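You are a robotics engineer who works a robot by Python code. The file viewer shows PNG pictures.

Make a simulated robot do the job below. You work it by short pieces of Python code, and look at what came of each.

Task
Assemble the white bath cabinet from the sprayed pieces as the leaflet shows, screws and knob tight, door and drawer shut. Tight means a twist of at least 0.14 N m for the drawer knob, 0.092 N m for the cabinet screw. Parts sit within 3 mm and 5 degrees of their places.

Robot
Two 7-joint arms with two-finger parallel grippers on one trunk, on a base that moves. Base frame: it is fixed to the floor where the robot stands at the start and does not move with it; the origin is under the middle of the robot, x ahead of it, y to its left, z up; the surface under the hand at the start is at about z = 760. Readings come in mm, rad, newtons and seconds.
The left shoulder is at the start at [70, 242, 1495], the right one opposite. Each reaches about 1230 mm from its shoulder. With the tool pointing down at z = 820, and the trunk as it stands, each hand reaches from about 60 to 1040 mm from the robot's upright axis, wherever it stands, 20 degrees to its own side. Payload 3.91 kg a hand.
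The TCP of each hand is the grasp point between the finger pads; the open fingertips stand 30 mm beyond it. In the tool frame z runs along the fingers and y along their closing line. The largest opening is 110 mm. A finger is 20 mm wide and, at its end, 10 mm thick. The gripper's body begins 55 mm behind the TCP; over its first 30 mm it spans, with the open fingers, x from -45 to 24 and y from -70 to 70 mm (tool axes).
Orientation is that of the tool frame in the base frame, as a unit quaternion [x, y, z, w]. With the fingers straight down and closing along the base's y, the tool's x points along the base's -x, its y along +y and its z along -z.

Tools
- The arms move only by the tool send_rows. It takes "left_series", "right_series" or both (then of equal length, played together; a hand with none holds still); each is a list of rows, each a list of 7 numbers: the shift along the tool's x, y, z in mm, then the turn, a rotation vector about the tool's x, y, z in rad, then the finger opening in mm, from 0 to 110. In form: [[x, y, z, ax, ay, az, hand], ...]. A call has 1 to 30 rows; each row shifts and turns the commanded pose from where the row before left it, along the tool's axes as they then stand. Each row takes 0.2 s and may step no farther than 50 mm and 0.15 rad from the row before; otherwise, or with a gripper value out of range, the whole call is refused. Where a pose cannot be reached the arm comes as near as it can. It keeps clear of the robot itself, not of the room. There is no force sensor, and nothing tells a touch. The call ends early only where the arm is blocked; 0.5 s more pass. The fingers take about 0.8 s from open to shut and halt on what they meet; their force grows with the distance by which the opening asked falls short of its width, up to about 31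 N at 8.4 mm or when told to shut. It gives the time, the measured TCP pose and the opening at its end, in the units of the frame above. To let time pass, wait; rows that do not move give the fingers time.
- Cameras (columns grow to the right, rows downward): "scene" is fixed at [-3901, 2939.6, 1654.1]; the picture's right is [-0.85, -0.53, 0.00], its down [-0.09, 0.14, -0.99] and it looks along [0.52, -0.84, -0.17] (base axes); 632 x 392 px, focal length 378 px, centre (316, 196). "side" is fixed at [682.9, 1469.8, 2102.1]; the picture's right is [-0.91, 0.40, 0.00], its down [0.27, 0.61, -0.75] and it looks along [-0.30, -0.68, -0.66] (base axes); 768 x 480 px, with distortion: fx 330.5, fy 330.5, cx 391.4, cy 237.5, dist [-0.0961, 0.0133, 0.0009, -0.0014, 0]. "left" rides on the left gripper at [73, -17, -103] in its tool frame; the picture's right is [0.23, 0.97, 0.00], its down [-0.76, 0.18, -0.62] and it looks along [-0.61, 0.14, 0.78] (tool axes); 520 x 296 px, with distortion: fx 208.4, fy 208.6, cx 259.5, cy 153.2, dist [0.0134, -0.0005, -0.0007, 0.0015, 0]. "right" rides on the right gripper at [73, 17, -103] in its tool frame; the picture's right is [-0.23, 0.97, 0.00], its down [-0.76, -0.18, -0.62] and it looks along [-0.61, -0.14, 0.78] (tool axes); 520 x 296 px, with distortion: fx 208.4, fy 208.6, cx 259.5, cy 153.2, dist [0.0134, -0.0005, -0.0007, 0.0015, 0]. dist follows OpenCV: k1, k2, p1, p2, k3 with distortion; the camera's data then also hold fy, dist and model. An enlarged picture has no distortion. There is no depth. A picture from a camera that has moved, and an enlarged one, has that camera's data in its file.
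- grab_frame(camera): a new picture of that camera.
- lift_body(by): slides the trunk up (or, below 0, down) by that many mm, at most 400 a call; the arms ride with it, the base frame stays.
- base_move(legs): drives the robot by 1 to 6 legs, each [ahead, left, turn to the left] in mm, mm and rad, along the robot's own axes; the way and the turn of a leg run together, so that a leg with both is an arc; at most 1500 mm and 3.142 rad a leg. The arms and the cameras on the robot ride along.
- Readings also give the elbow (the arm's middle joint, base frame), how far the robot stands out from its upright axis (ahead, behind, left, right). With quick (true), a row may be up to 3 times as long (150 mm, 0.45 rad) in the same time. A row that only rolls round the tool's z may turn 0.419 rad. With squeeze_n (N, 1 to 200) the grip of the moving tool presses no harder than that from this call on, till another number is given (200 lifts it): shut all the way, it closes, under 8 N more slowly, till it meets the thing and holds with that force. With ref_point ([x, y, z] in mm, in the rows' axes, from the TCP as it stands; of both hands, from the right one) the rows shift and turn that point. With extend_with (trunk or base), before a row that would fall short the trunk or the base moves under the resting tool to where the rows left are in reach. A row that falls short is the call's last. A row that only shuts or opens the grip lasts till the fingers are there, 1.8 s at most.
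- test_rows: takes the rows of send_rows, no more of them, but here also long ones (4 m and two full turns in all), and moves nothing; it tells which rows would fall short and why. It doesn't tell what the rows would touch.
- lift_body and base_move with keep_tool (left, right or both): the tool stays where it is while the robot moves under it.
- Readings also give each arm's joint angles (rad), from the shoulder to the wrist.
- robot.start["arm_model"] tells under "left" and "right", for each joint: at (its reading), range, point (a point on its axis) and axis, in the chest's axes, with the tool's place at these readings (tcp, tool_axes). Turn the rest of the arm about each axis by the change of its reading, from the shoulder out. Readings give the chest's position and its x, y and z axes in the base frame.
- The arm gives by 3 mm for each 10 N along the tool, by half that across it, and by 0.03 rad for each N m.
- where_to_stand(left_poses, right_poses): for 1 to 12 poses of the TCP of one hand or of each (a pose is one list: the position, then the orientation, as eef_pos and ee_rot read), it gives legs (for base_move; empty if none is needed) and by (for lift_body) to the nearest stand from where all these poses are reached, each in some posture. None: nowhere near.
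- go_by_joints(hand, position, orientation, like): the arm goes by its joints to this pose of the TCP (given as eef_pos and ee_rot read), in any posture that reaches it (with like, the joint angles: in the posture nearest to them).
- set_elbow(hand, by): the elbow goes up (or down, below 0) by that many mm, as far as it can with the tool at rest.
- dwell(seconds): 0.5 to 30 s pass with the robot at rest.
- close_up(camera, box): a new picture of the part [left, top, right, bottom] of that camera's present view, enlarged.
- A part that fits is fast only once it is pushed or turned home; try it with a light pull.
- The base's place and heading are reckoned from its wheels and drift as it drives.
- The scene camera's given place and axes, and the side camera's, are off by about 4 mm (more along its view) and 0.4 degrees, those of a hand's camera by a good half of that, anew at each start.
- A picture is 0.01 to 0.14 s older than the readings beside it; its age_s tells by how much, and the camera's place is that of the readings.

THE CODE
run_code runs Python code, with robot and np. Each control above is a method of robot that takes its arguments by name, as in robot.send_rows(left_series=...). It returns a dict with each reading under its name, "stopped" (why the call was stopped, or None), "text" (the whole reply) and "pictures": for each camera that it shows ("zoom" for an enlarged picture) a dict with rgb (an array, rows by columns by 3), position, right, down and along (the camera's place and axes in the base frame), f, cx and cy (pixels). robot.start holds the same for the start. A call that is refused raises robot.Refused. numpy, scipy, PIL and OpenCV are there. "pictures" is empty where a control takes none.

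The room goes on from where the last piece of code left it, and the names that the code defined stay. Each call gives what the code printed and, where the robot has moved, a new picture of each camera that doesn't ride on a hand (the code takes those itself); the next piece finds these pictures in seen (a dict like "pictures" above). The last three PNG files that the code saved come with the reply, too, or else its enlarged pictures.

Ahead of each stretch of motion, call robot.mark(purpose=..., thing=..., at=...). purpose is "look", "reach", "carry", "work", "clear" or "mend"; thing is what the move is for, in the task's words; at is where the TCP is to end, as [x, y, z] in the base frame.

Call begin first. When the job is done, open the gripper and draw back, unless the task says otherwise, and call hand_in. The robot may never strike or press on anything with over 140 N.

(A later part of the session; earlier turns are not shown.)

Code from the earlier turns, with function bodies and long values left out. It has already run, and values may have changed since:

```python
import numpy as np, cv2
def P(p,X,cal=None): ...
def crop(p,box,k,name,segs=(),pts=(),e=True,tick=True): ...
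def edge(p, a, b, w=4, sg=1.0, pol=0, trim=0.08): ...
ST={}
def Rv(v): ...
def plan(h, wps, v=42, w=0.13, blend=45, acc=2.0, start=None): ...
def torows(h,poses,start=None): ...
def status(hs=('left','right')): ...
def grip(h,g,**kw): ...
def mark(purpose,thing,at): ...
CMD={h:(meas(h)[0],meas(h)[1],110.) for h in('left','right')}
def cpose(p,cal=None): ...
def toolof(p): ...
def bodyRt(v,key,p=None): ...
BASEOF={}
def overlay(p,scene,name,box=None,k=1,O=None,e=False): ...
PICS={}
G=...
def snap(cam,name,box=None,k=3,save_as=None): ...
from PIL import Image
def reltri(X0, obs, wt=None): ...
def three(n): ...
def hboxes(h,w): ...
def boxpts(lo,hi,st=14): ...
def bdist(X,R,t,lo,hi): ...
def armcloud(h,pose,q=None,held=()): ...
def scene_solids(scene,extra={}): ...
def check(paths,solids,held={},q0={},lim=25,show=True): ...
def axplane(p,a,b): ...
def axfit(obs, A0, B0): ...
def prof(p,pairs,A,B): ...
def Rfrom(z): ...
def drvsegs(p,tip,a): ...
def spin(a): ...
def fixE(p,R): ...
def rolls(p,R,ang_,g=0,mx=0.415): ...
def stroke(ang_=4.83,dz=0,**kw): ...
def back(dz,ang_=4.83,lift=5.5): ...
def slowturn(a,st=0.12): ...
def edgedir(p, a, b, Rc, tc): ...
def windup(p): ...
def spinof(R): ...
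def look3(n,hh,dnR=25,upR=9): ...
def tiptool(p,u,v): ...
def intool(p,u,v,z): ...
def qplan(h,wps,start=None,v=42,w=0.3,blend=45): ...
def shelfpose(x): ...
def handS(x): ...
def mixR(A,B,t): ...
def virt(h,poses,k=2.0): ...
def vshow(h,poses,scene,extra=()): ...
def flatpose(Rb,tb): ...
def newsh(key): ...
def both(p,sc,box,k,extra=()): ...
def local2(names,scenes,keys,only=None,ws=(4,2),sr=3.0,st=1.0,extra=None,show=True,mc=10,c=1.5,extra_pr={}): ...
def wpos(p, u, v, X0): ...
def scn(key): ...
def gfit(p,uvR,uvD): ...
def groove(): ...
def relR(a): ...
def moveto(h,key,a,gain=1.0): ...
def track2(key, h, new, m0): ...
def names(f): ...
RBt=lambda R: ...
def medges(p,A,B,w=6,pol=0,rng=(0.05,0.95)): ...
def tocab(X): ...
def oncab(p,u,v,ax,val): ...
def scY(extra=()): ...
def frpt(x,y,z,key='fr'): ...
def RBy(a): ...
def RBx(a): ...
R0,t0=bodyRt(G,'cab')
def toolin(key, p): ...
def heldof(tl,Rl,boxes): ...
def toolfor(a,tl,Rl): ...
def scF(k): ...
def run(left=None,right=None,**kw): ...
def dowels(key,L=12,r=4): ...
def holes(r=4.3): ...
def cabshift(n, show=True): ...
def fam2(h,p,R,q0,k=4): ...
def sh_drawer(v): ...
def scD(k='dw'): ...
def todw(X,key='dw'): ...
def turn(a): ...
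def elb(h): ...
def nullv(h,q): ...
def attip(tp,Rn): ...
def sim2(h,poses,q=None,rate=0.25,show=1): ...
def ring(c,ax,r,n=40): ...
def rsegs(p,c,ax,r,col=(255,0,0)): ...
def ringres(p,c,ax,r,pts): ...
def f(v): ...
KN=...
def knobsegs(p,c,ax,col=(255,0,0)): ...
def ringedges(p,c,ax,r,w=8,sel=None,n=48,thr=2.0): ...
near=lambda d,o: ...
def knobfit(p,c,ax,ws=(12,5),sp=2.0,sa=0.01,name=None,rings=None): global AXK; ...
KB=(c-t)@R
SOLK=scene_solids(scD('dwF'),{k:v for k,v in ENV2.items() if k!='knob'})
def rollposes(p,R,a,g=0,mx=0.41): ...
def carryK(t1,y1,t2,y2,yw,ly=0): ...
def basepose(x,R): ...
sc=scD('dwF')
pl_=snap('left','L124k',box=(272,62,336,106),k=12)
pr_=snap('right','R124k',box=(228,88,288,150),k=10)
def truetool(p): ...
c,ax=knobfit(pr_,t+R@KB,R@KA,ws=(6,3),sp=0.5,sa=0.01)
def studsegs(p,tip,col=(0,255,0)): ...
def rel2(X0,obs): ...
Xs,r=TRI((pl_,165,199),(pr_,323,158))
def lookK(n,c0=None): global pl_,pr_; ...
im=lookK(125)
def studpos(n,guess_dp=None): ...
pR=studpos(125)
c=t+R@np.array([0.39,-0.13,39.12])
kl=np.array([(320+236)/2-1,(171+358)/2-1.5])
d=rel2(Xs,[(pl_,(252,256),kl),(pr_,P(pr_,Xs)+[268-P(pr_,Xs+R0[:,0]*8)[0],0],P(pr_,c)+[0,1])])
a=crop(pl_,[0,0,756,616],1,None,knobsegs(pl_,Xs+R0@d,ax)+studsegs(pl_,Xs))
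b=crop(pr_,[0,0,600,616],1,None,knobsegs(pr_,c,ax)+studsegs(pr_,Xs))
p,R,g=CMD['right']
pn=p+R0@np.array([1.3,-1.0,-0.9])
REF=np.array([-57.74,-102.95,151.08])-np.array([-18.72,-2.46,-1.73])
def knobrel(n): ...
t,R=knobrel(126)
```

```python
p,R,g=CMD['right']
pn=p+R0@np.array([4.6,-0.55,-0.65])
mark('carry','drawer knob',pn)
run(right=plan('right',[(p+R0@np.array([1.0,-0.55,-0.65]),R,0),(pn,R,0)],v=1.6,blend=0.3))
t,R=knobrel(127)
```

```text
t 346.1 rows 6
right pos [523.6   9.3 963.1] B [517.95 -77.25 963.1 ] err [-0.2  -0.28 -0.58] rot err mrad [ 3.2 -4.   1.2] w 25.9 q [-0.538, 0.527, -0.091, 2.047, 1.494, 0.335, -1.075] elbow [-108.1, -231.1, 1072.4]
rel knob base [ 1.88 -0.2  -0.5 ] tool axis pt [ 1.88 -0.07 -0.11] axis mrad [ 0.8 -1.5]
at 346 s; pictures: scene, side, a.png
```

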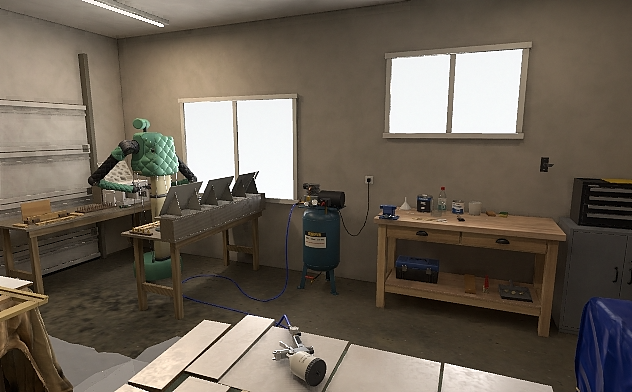

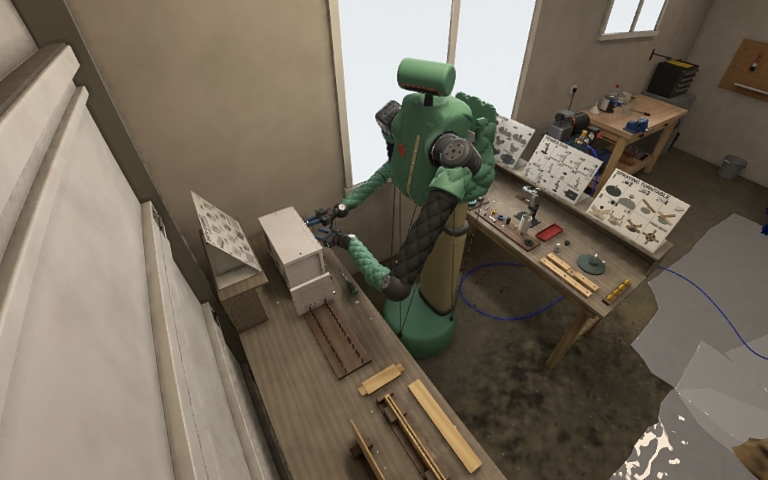

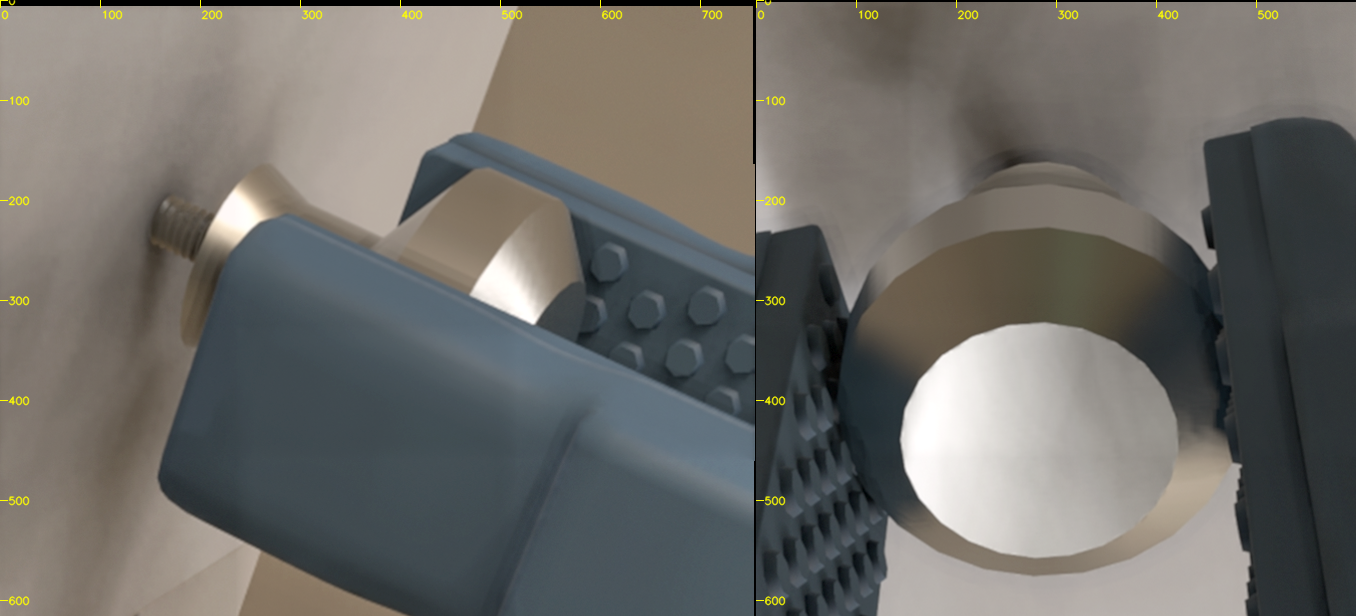

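```python
def strokeposes(h,a,feed=0,g=0,mx=0.39,start=None):
    p,R,_=start or CMD[h];n=int(np.ceil(abs(a)/mx+0.6))
    w=np.ones(n);w[0]=w[-1]=0.7 if n>2 else 1;s=np.cumsum(w)/w.sum()
    return [(p+R[:,2]*feed*f,R@Rv([0,0,a*f]),g) for f in s]
a=2.65-ST['right_joint angles'][6]
pl=strokeposes('right',a,feed=1.6);print(a,len(pl))
check({'right':strokeposes('right',6.3)},SOLK,lim=30,q0={'right':np.array(ST['right_joint angles'])*[1,1,1,1,1,1,1]})
sim2('right',pl,rate=0,show=0)
r=robot.test_rows(right_series=torows('right',pl));print(r['text'])
mark('work','drawer knob',pl[-1][0])
run(right=pl,quick=True);print('elbow',elb('right'))
t,R=knobrel(128)
overlay(PICS['R128'],sc,'b.png',e=True)
```

```text
3.7249999999999996 11
right N 17 end q [-0.42 -0.3   0.2   2.06  2.53  0.03  2.97] elbowB [-115.  207.  996.] ikerr 220.4 margins {2: 0.1, 7: 0.03}
   near ('right', 'hand', 'dwF') (13.3, 0)
   near ('Lhand', 'Rhand') (29.8, 14)
   near ('right', 'arm', 'post') (-59.0, 16)
right elbow min [-151. -210. 1046.] max [-146. -189. 1056.] end q [-0.53  0.47 -0.05  2.06  1.57  0.26  2.53]
every row is in reach
t 348.7 rows 11
right pos [526.1   9.2 964.3] B [520.4  -77.76 964.3 ] err [ 0.72 -0.66  0.62] rot err mrad [ 5. -7. -2.] w 25.9 q [-0.524, 0.592, -0.141, 2.046, 1.539, 0.405, 2.639] elbow [-90.9, -257.9, 1085.2]
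elbow [-134. -245. 1072.]
rel knob base [ 4.57 -0.19 -1.39] tool axis pt [ 4.57 -0.09 -1.79] axis mrad [4.1 9.6]
at 349 s; pictures: scene, side, a.png, b.png
```

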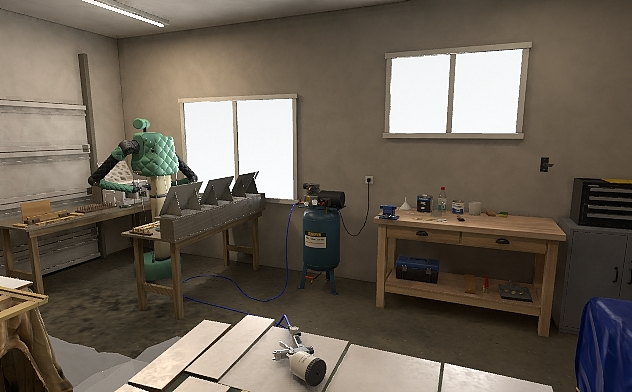

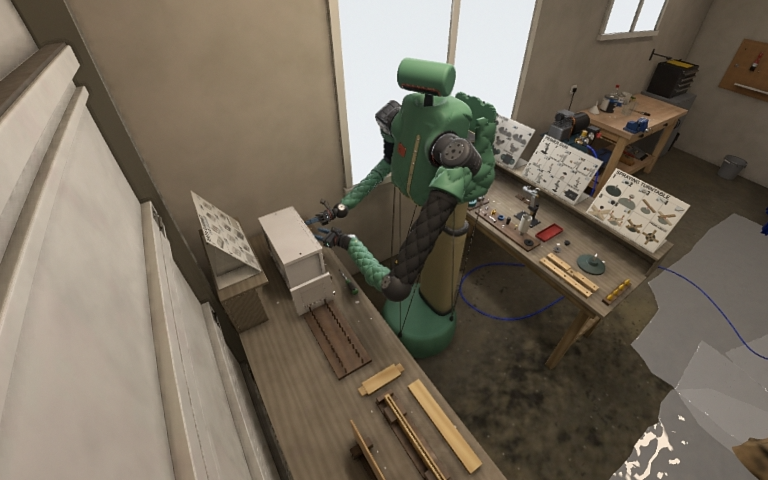

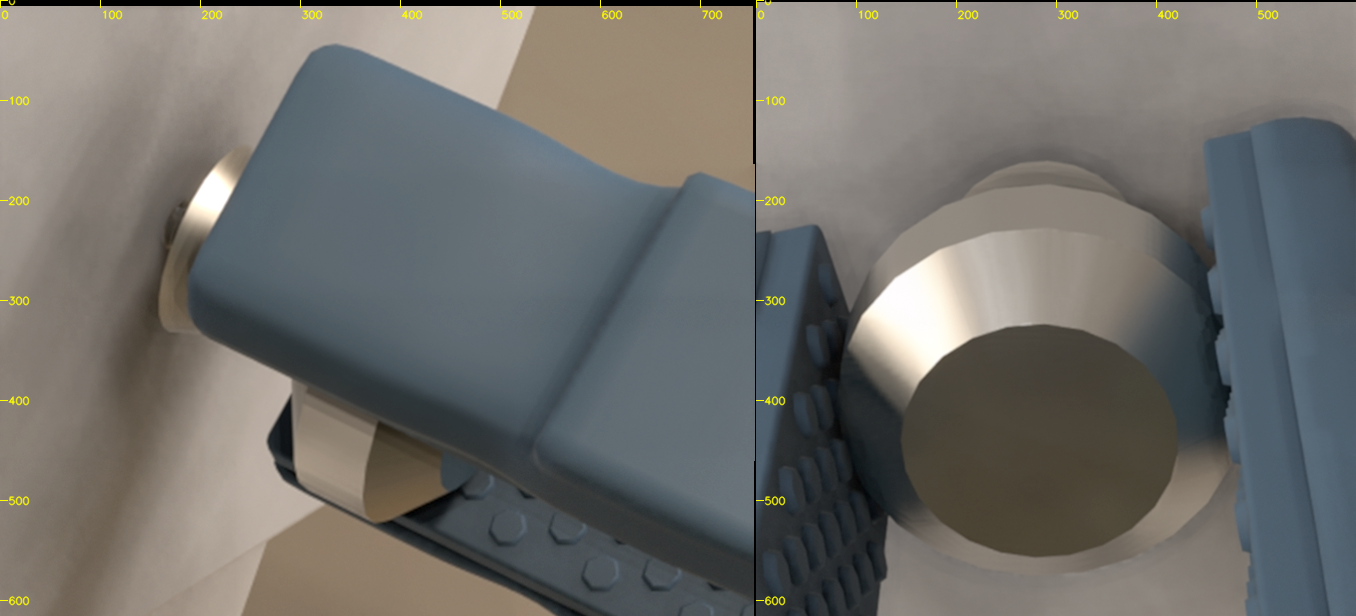

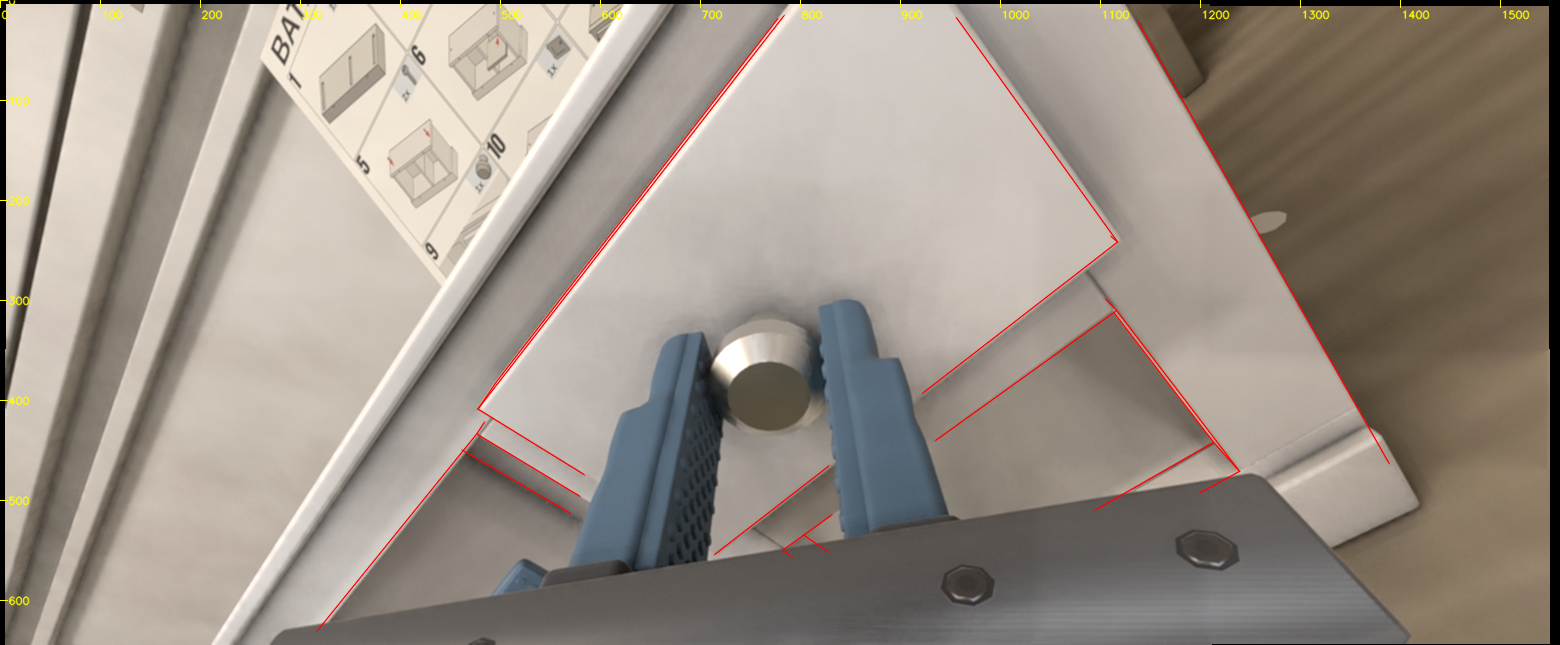

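```python
def drawerfit(n,key):
    pL=snap('left','L%d'%n,k=3);pL['dp']=np.array(PICS['L124']['dp']).copy()
    if key not in G: G[key]=np.array(G['dwF']).copy();BASEOF[key]='cab'
    s_=scD(key);names_=['L%d'%n]+(['R%d'%n] if 'R%d'%n in PICS else [])
    u=local2(names_,[s_]*len(names_),{key:[2,1.5,1.5,1,1,1]},ws=(10,6,3,2),sr=5,st=2,show=False);print(key,np.round(G[key],2));return pL
pL=drawerfit(128,'dw128')
a=crop(PICS['L124'],[660,60,1000,420],2.2,None);b=crop(pL,[660,60,1000,420],2.2,None)
Image.fromarray(np.hstack([a,b])).save('a.png')
```

```text
dw128 [ -17.43 -101.63  109.88    0.03   -0.24    0.1 ]
at 349 s; pictures: a.png
```

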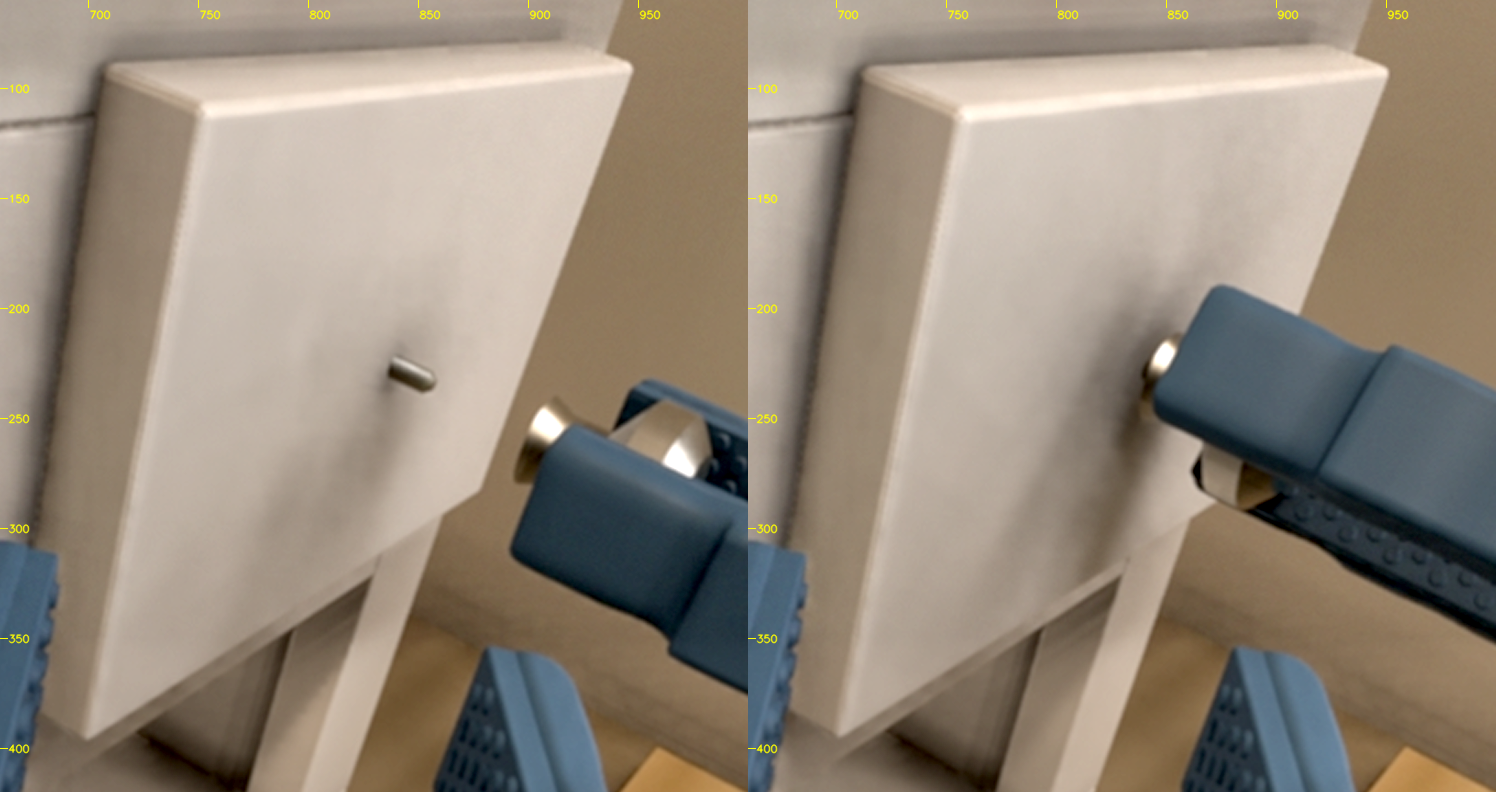

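```python
mark('work','drawer knob',CMD['right'][0])
grip('right',38)
pl=strokeposes('right',-5.25,feed=0,g=38,mx=0.415)
rows=np.array(torows('right',pl));print(len(pl),np.abs(rows[:,5]).max())
sim2('right',pl,rate=0,show=0)
r=robot.test_rows(right_series=rows.tolist());print(r['text'])
run(right=pl,quick=True);print('elbow',elb('right'))
im=lookK(129)
t,R=toolof(pr_);c,ax=knobfit(pr_,t+R@KB,-R[:,2],ws=(20,8,4),sp=2,sa=0.01,name='b.png');print('knob in tool',(c+ax*19-t)@R,ax@R)
Image.fromarray(im).save('a.png')
```

```text
t 349.5 rows 1
right pos [527.4  11.6 962.4] B [522.08 -75.61 962.4 ] err [ 2.02  1.74 -1.28] rot err mrad [-1.9  0.6  0.3] w 37.7 q [-0.524, 0.595, -0.143, 2.049, 1.571, 0.403, 2.609] elbow [-89.5, -259.1, 1087.1]
14 0.3917910447761199
right elbow min [-131. -366. 1070.] max [ -36. -243. 1149.] end q [-0.38  0.91 -0.47  2.06  1.75  0.76 -2.63]
every row is in reach
t 352.8 rows 14
right pos [526.3   9.4 963.1] B [520.63 -77.59 963.1 ] err [ 0.92 -0.46 -0.58] rot err mrad [-1.8  1.9 -0. ] w 37.7 q [-0.538, 0.464, -0.045, 2.046, 1.457, 0.265, -2.599] elbow [-123.9, -205.0, 1060.1]
elbow [-157. -187. 1049.]
knob in tool [-0.13 -1.59 20.86] [-0.01 -0.   -1.  ]
at 353 s; pictures: scene, side, b.png, a.png
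```

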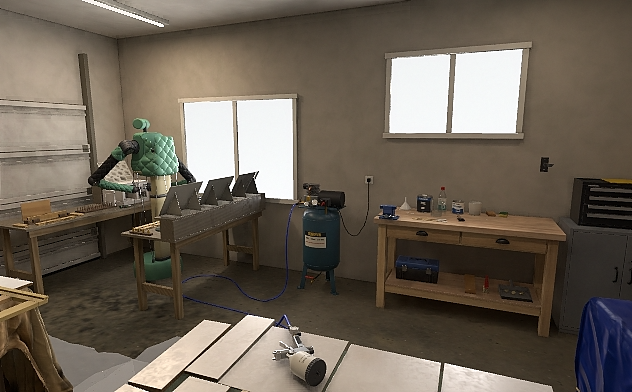

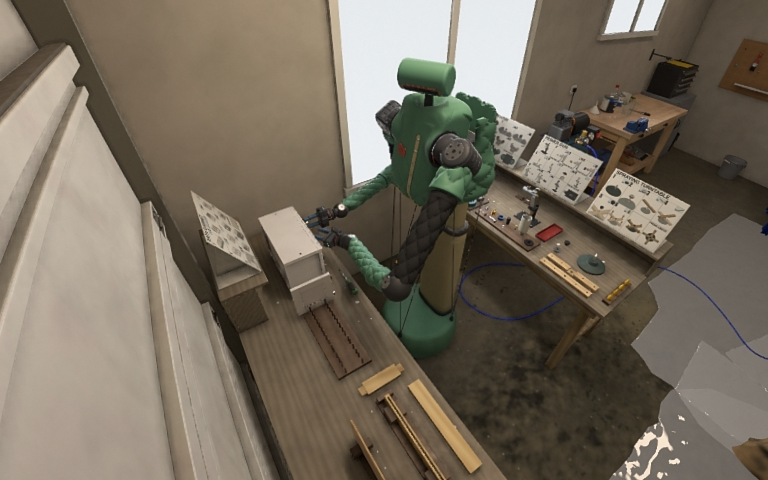

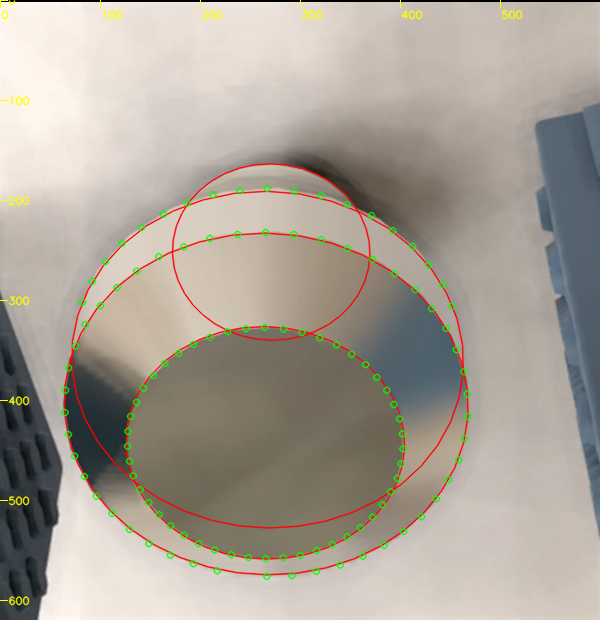

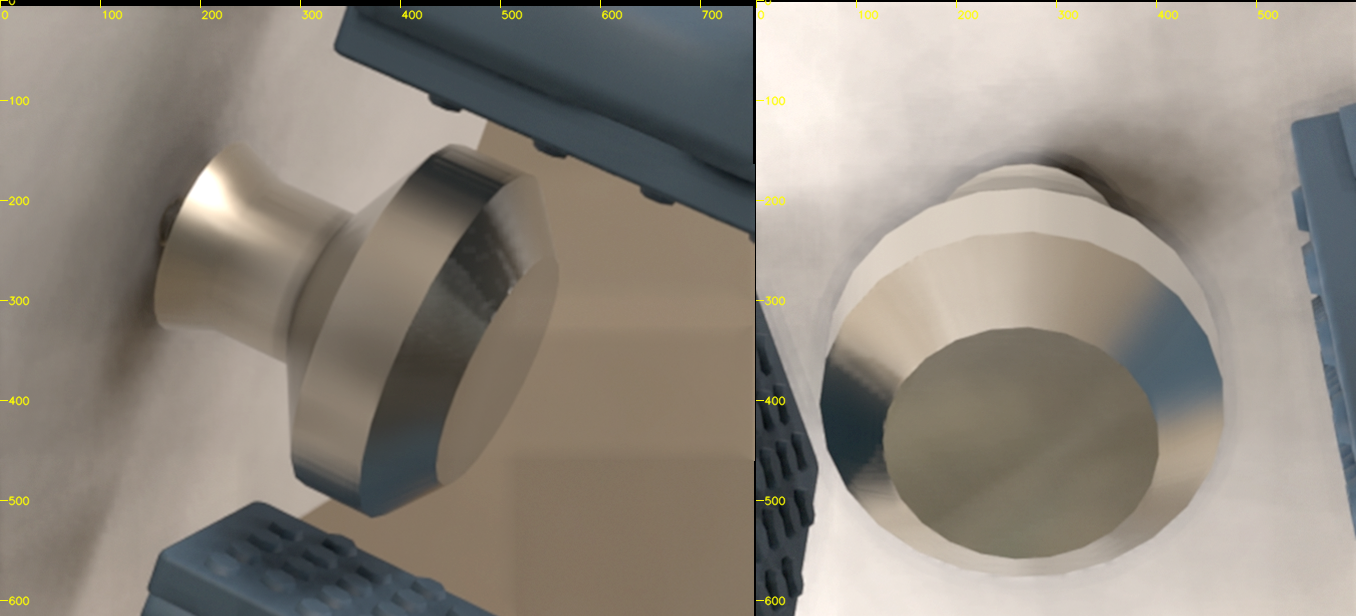

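```python
def knobL(p,guess=None,name=None,sp=3):
    # knob base point on the stud's axis, from the left picture (rings' near halves)
    c,ax=knobfit(p,guess,-R0[:,0],ws=(30,12,5),sp=sp,sa=0.003,name=name,rings=[(KN['H'],KN['rt'],None),(KN['h1'],KN['R'],near),(KN['h0'],KN['R'],near),(0,KN['rb'],near)])
    return c
p,R,g=CMD['right']
pn=p+R@np.array([-0.3,-1.2,0.3])
run(right=[(pn,R,38),(pn,R,0),(pn,R,0),(pn,R,0),(pn,R,0),(pn,R,0)],squeeze_n=14)
pl=strokeposes('right',2.4,feed=1.8)
run(right=pl,quick=True);print('elbow',elb('right'))
im=lookK(130);Image.fromarray(im).save('a.png')
pR=snap('right','R130',k=3)
pL=drawerfit(130,'dw130')
```

```text
t 354.9 rows 6
right pos [525.9   9.5 963.9] B [520.26 -77.43 963.9 ] err [ 0.27 -0.65 -0.99] rot err mrad [-0.5 -1.1  1. ] w 25.6 q [-0.538, 0.461, -0.042, 2.047, 1.463, 0.258, -2.606] elbow [-125.7, -203.5, 1059.0]
t 356.7 rows 7
right pos [527.5   8.8 963.4] B [521.72 -78.38 963.4 ] err [ 0.1  -1.67 -1.49] rot err mrad [ 0.3 -1.1  1.8] w 25.6 q [-0.525, 0.567, -0.12, 2.047, 1.552, 0.37, -0.236] elbow [-98.4, -246.8, 1080.7]
elbow [-138. -235. 1067.]
dw130 [ -17.16 -100.33  109.21   -0.08   -0.11    0.56]
at 357 s; pictures: scene, side, a.png
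```

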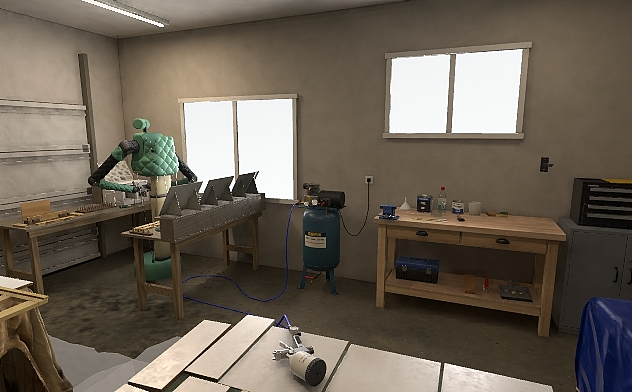

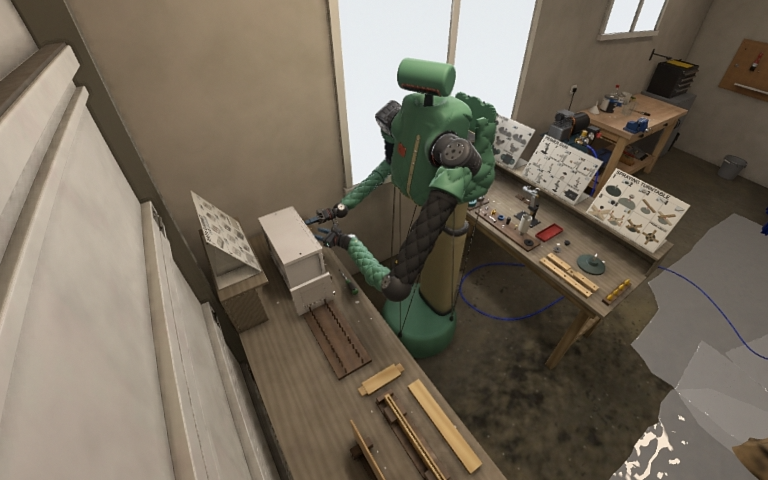

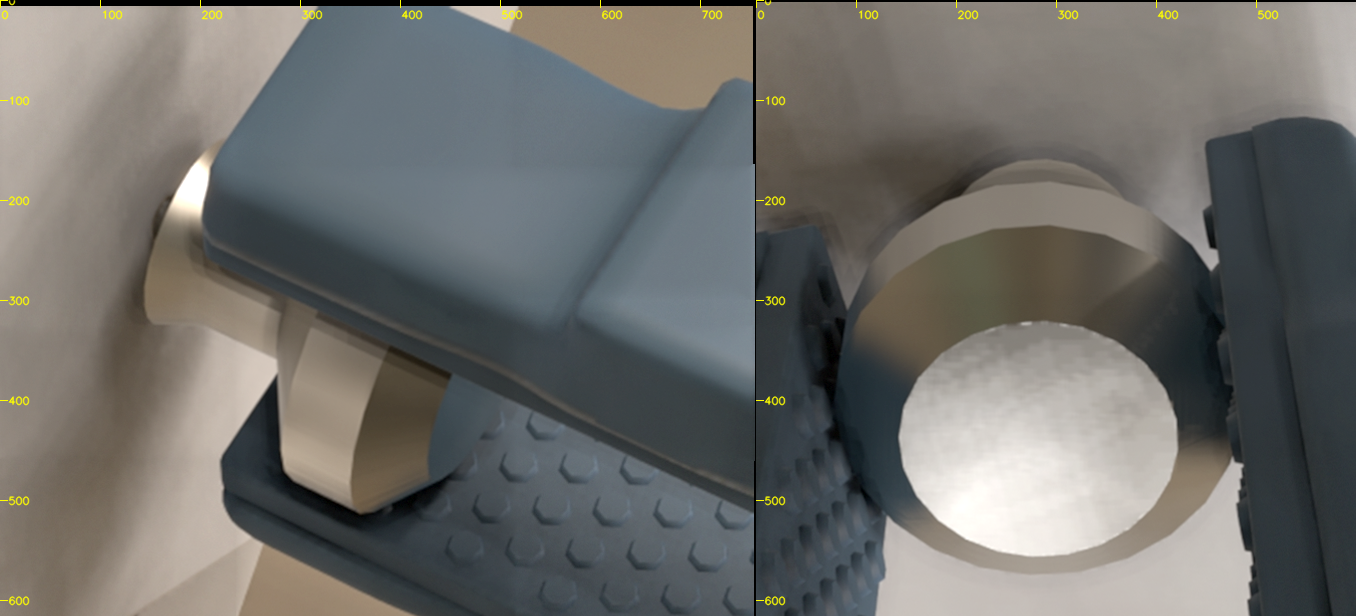

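```python
ims=[crop(PICS['L%dk'%n],[120,130,270,350],2.6,None) for n in (127,128,129,130)]
Image.fromarray(np.hstack(ims)).save('a.png')
for n in (125,126,127,128,129,130):
    p=PICS['L%dk'%n];out=[]
    a,b,r=edge(p,(262,542),(150,612),8);out.append((a.round(1),b.round(1),round(r,2)))
    print(n,out)
```

```text
125 [(array([248.6, 540.4]), array([155.7, 599.4]), 0.06)]
126 [(array([248.7, 540.7]), array([155.8, 599.6]), 0.1)]
127 [(array([248.5, 540.3]), array([155.3, 598.8]), 0.22)]
128 [(array([252.5, 546.7]), array([159.2, 605. ]), 0.13)]
129 [(array([257.2, 554.3]), array([164.2, 613. ]), 0.49)]
130 [(array([248.4, 540.2]), array([155.4, 598.9]), 0.04)]
at 357 s; pictures: a.png
```

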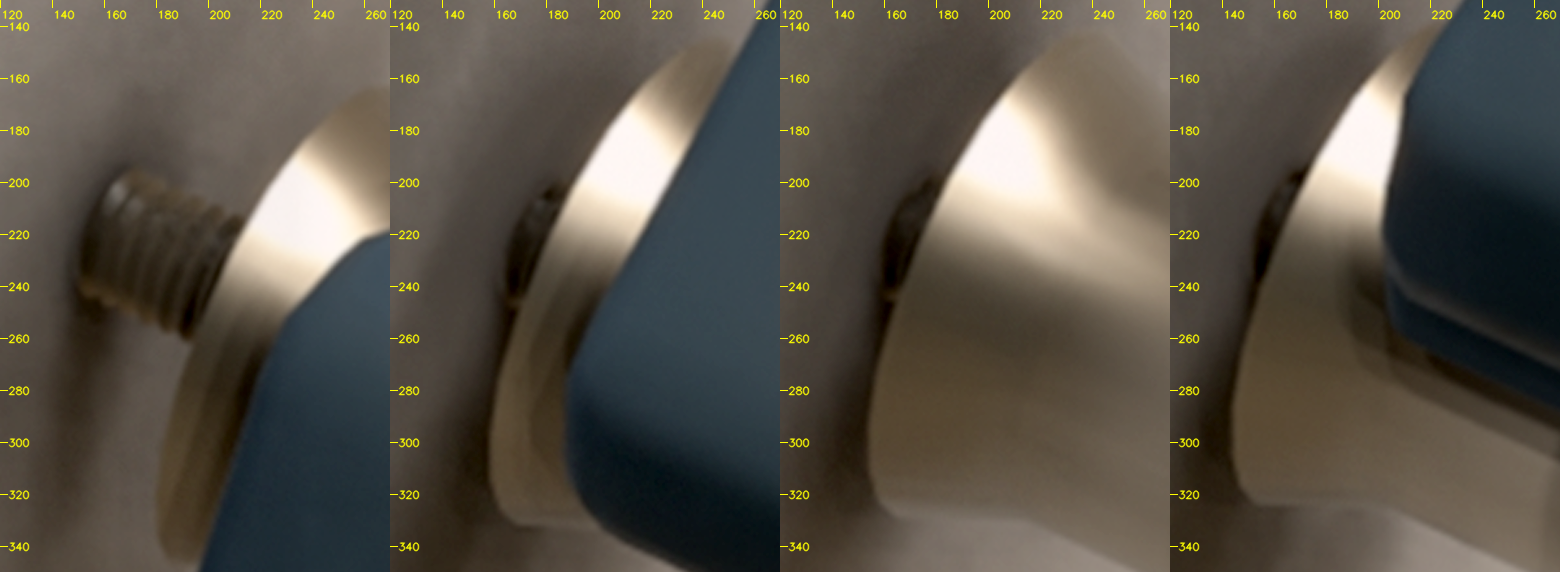

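```python
def cycle(fwd,feed,back=5.35,close=False,shift=None,gopen=36):
    p,R,g=CMD['right'];pl=[]
    if shift is not None: p=p+R@np.array(shift);pl.append((p,R,g))
    if close: pl.append((p,R,0))
    pl+=strokeposes('right',fwd,feed,0,0.43,start=(p,R,0))
    if back:
        p,R,_=pl[-1];pl.append((p,R,gopen));pl+=strokeposes('right',-back,0,gopen,0.435,start=(p,R,gopen))
    rows=np.array(torows('right',pl));assert len(pl)<=30 and np.abs(rows[:,5]).max()<0.449,(len(pl),np.abs(rows[:,5]).max())
    mark('work','drawer knob',pl[-1][0])
    run(right=pl,quick=True);print('elbow',elb('right'))
def knobcheck(n):
    im=lookK(n);t,R=toolof(pr_);c,ax=knobfit(pr_,t+R@KB,-R[:,2],ws=(20,8,4),sp=2,sa=0.005);k=(c+ax*19-t)@R;print('knob in tool',k)
    Image.fromarray(np.hstack([im,crop(pl_,[120,130,270,335],3.005,None)[:616]])).save('a.png');return k
cycle(2.68-ST['right_joint angles'][6],0.3)
k=knobcheck(131)
```

```text
t 361.9 rows 22
right pos [529.3  10.8 964.1] B [523.82 -76.71 964.1 ] err [ 1.6   0.28 -0.79] rot err mrad [-3.6 -1.4  1.9] w 35.7 q [-0.532, 0.468, -0.047, 2.046, 1.484, 0.26, -2.66] elbow [-118.7, -203.3, 1055.8]
elbow [-154. -189. 1048.]
knob in tool [ 0.27 -0.17 18.5 ]
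at 362 s; pictures: scene, side, a.png
```

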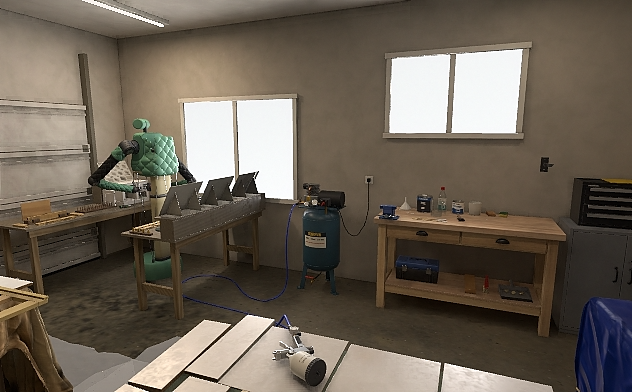

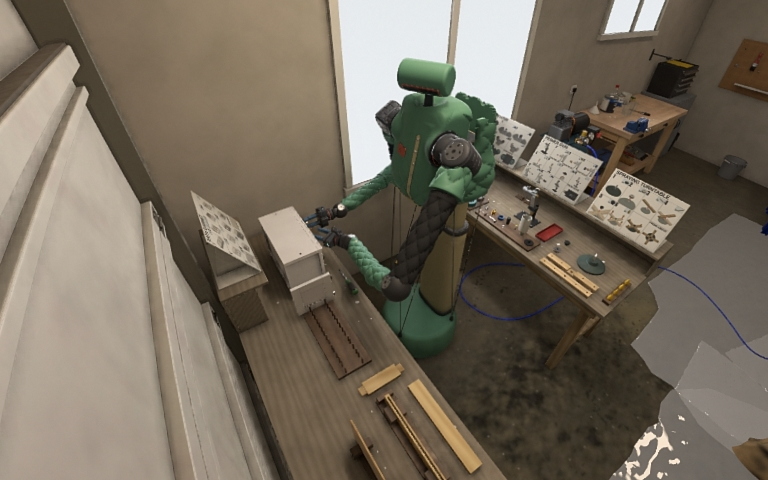

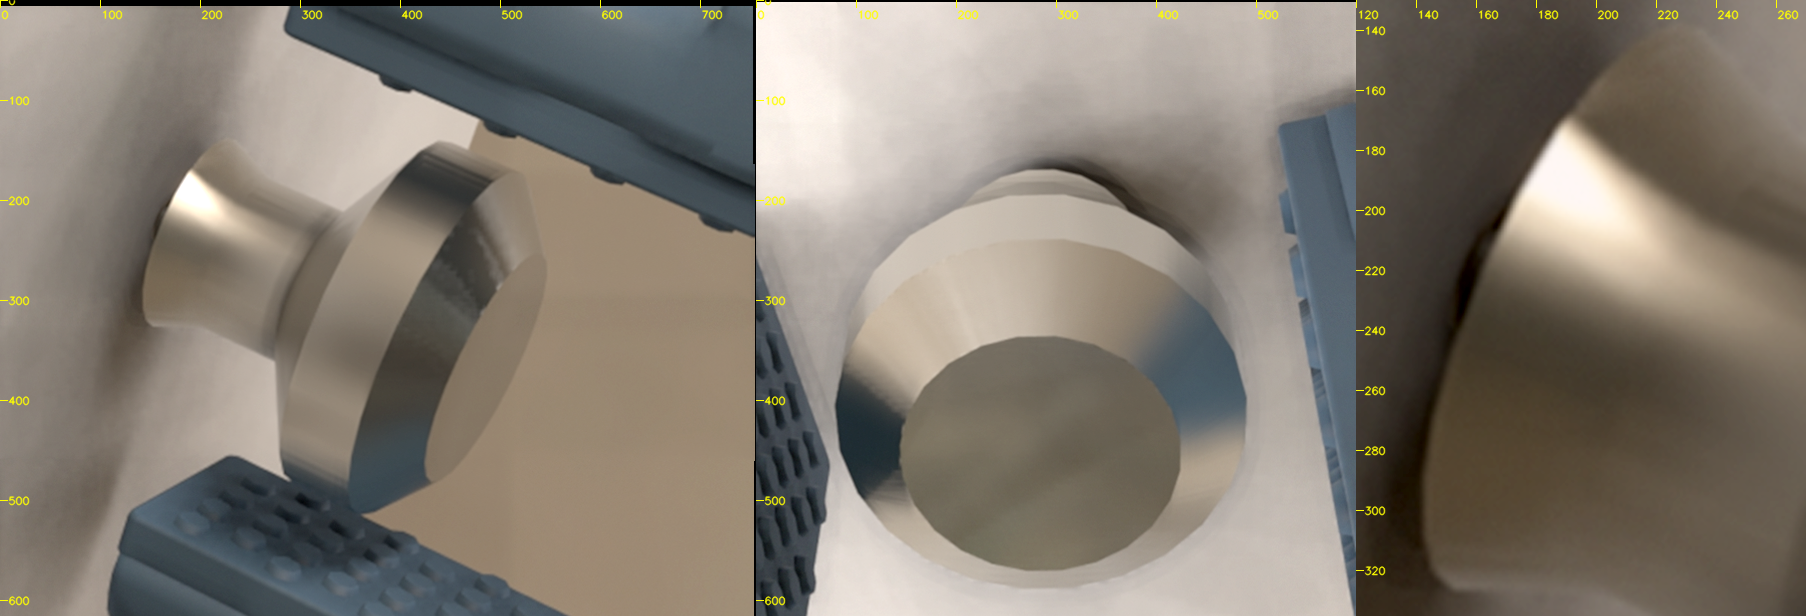

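```python
def gapmeas(n,show=True):
    p=snap('left','L%dg'%n,box=(228,22,322,136),k=7);p['dp']=PICS['L124']['dp']
    X0=Xs+R0[:,0]*5.5
    c=knobL(p,X0+R0[:,2]*0,name='b.png' if show else None)
    key='dwg';G[key]=np.array(G['dwF']).copy();BASEOF[key]='cab'
    Rb,tb=bodyRt(G,key);pw=G['dpW']/2;pt=G['dpT'];o=[]
    # panel's two upright front edges and the knob, each as an angle about the camera's vertical
    oc=tocab(cpose(p)[0])
    for y,rng in((pw,(0.3,0.8)),(-pw,(0.72,0.97))):
        A=tb+Rb@np.array([-pt,y,0]);B=tb+Rb@np.array([-pt,y,G['dpH']])
        a,b,r=medges(p,A,B,10,rng=rng);X=oncab(p,*((a+b)/2),1,tocab(A)[1]);o.append((X[0],r))
    k=tocab(c);kx=oc[0]+(k[0]-oc[0])*(-100.4-oc[1])/(k[1]-oc[1])
    print('panel x at left,right edge',np.round(o,2).tolist(),'knob x',round(kx,2),'gap~',round((o[0][0]*0.4+o[1][0]*0.6)-kx,2))
gapmeas(131)
cycle(5.35,0.6,close=True)
k=knobcheck(132);gapmeas(132)
```

```text
panel x at left,right edge [[-32.45, 0.11], [-32.66, 0.05]] knob x -36.26 gap~ 3.68
t 369.7 rows 29
right pos [528.9   9.2 964.4] B [523.16 -78.22 964.4 ] err [ 0.61 -1.42 -0.49] rot err mrad [-0.9  1.9  0.9] w 36.0 q [-0.534, 0.405, -0.003, 2.046, 1.414, 0.197, -2.62] elbow [-131.1, -179.3, 1049.4]
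elbow [-162. -159. 1037.]
knob in tool [-0.39 -0.66 18.76]
panel x at left,right edge [[-32.49, 0.12], [-33.23, 0.02]] knob x -36.08 gap~ 3.14
at 370 s; pictures: scene, side, a.png, b.png
```

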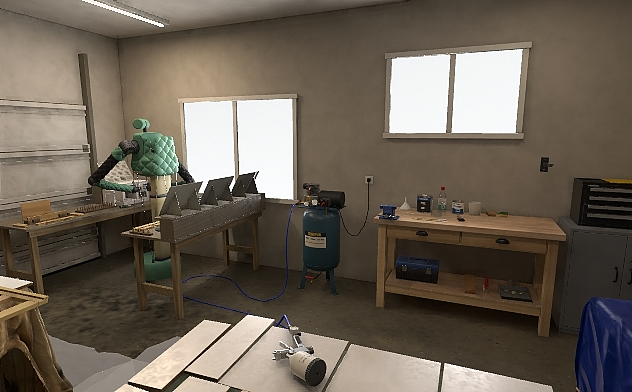

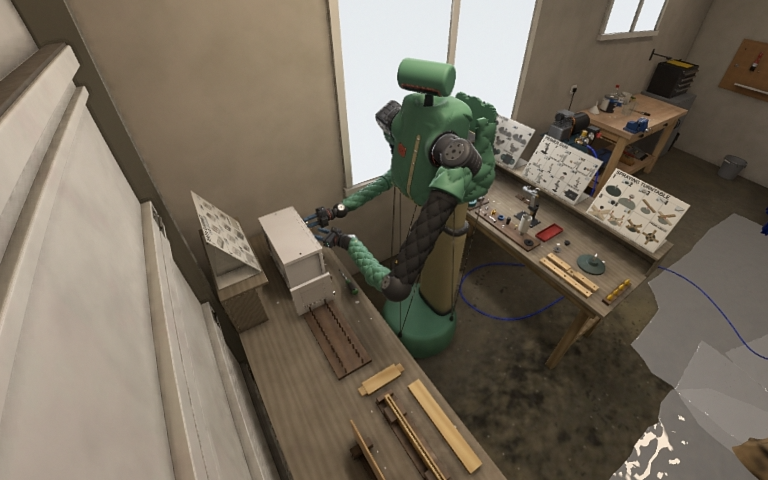

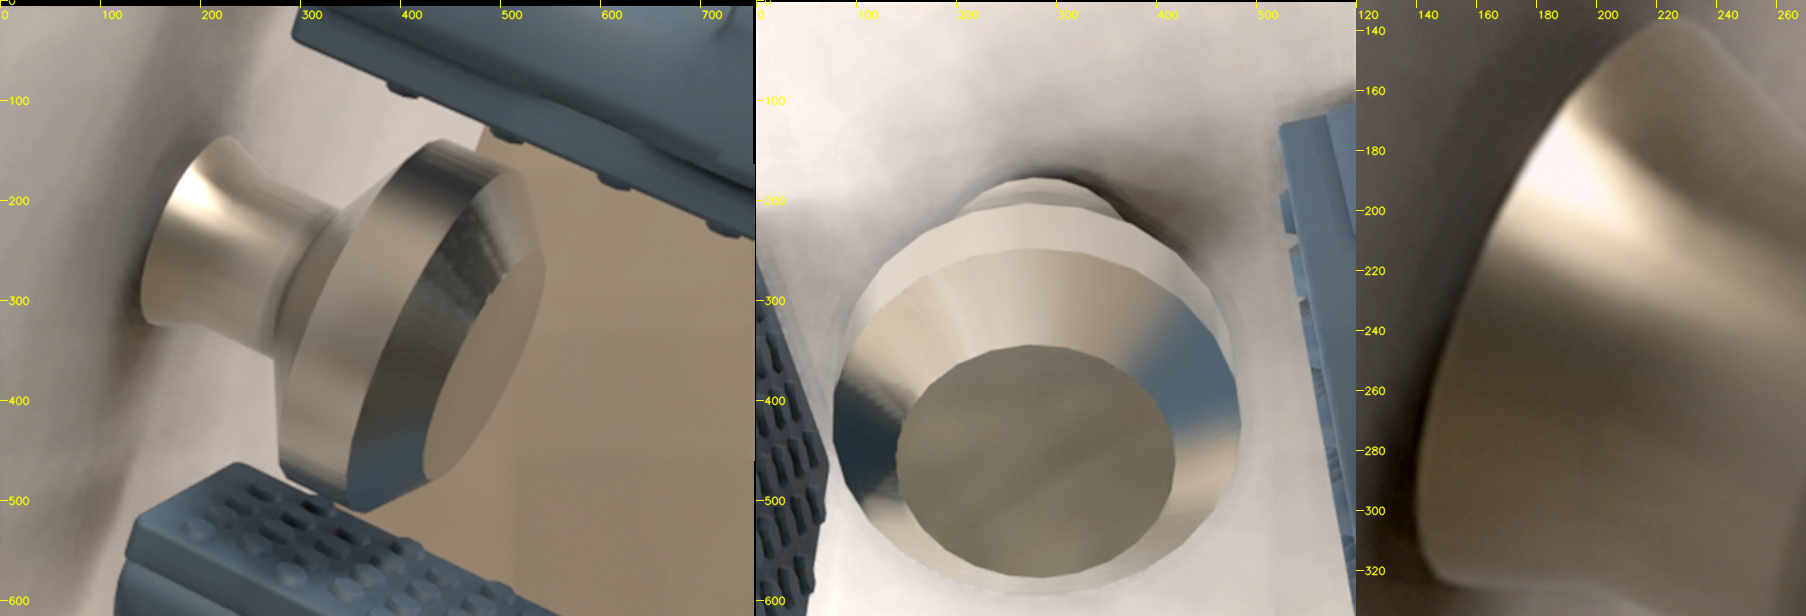

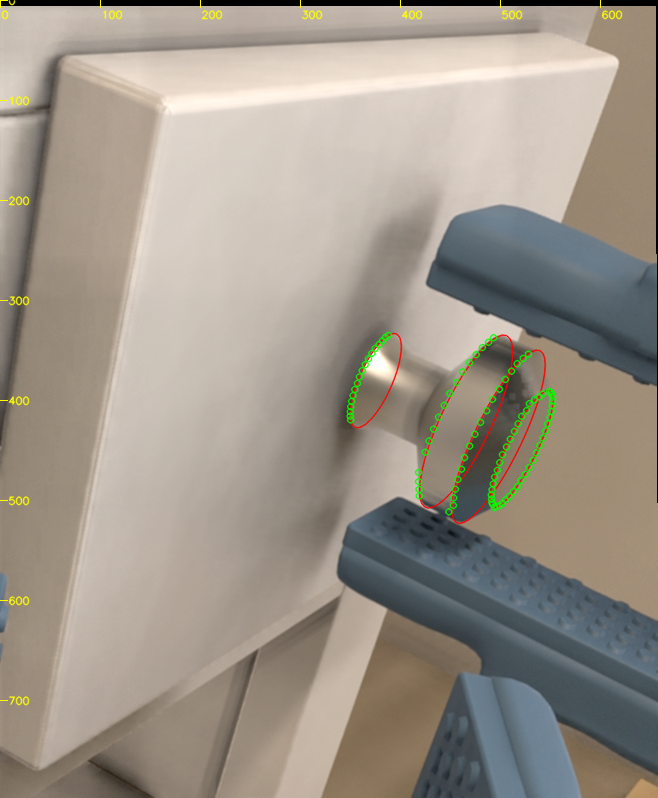

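```python
cycle(5.35,0.6,close=True)
k=knobcheck(133);gapmeas(133,show=False)
```

```text
t 377.1 rows 29
right pos [527.9   9.8 964.4] B [522.28 -77.46 964.4 ] err [-0.98 -0.93 -0.49] rot err mrad [-4.7 -0.4 -1.1] w 35.8 q [-0.536, 0.396, 0.002, 2.044, 1.381, 0.19, -2.595] elbow [-134.4, -174.8, 1046.1]
elbow [-163. -155. 1036.]
knob in tool [ 0.33 -0.95 19.18]
panel x at left,right edge [[-31.8, 0.45], [-30.36, 0.42]] knob x -29.96 gap~ -0.98
at 377 s; pictures: scene, side, a.png
```

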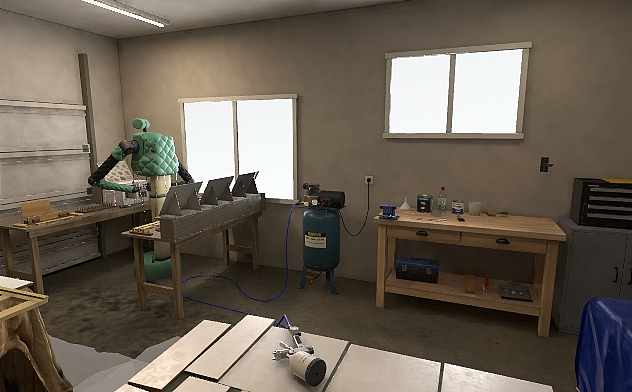

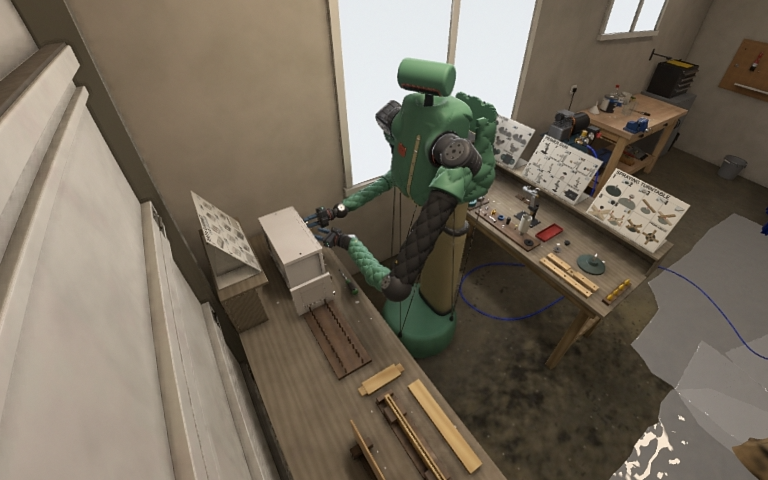

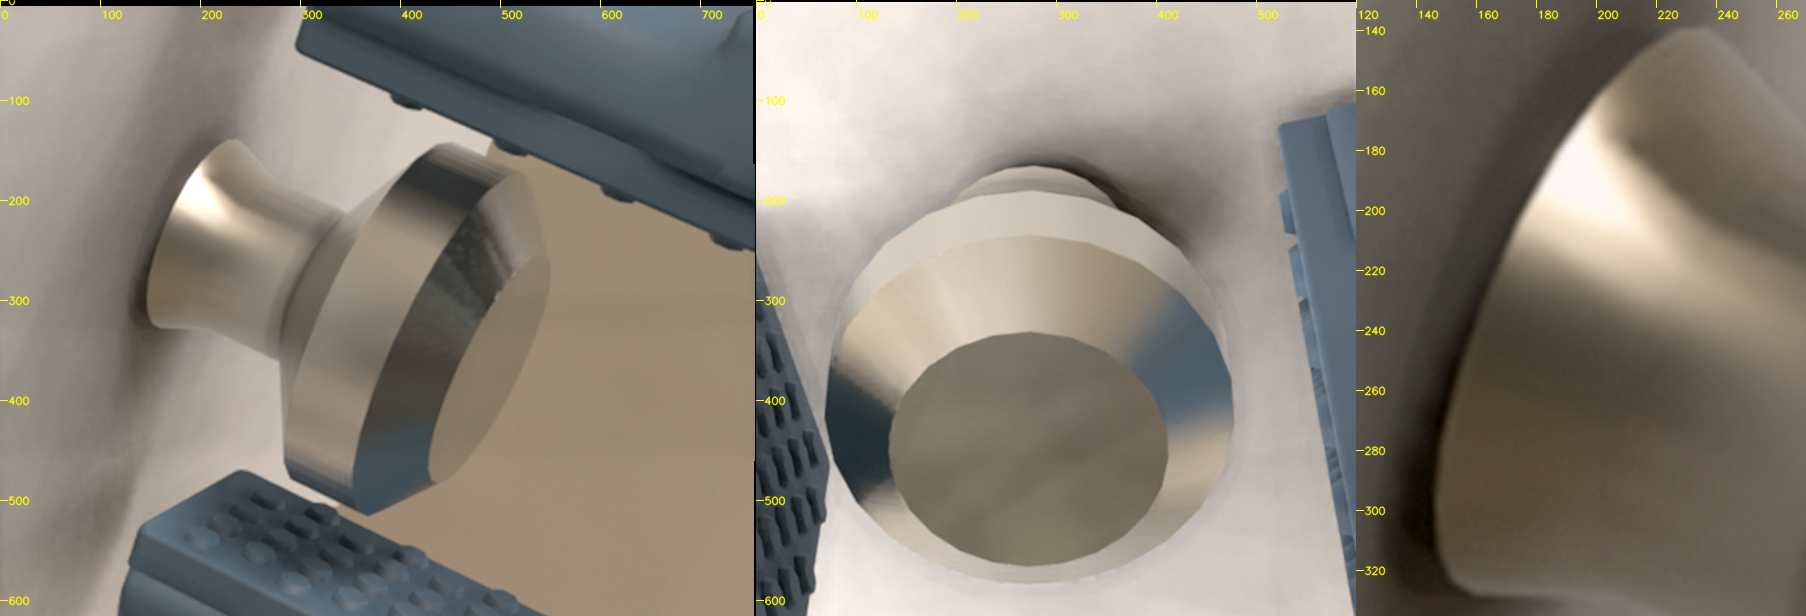

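```python
import inspect
status()
print(sorted(PICS.keys())[-40:])
```

```text
left pos [497.9 126.8 961.1] B [512.    42.88 961.1 ] err [-0.15  0.87 -0.9 ] rot err mrad [-3.1  3.7  2.8] w 46.0 q [0.833, 0.316, -1.869, 1.782, -1.107, -0.726, -1.185] elbow [329.7, 741.4, 1134.6]
right pos [527.9   9.8 964.4] B [522.28 -77.46 964.4 ] err [-0.98 -0.93 -0.49] rot err mrad [-4.7 -0.4 -1.1] w 35.8 q [-0.536, 0.396, 0.002, 2.044, 1.381, 0.19, -2.595] elbow [-134.4, -174.8, 1046.1]
['S52', 'S53', 'S56', 'S57', 'S61', 'S62', 'S63', 'S64', 'S65', 'S66', 'S67', 'S68', 'S69', 'S70', 'S71', 'S72', 'S73', 'S74', 'S75', 'S76', 'S77', 'S78', 'S79', 'S80', 'S81', 'S82', 'S83', 'S84', 'S85', 'S86', 'S87', 'S90', 'S93', 'S93b', 'S94', 'S95', 'S96', 'S97', 'S98', 'SD']
at 377 s; pictures: none, as the robot has not moved
```

```python
k=knobcheck(134)
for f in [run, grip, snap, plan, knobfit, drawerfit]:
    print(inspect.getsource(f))
```

```text
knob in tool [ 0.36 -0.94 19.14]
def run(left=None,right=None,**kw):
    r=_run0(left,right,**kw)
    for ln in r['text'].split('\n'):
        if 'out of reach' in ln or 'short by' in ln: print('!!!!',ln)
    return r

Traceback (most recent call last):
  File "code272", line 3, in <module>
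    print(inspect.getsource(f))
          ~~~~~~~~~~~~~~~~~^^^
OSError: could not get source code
at 377 s; pictures: a.png
```

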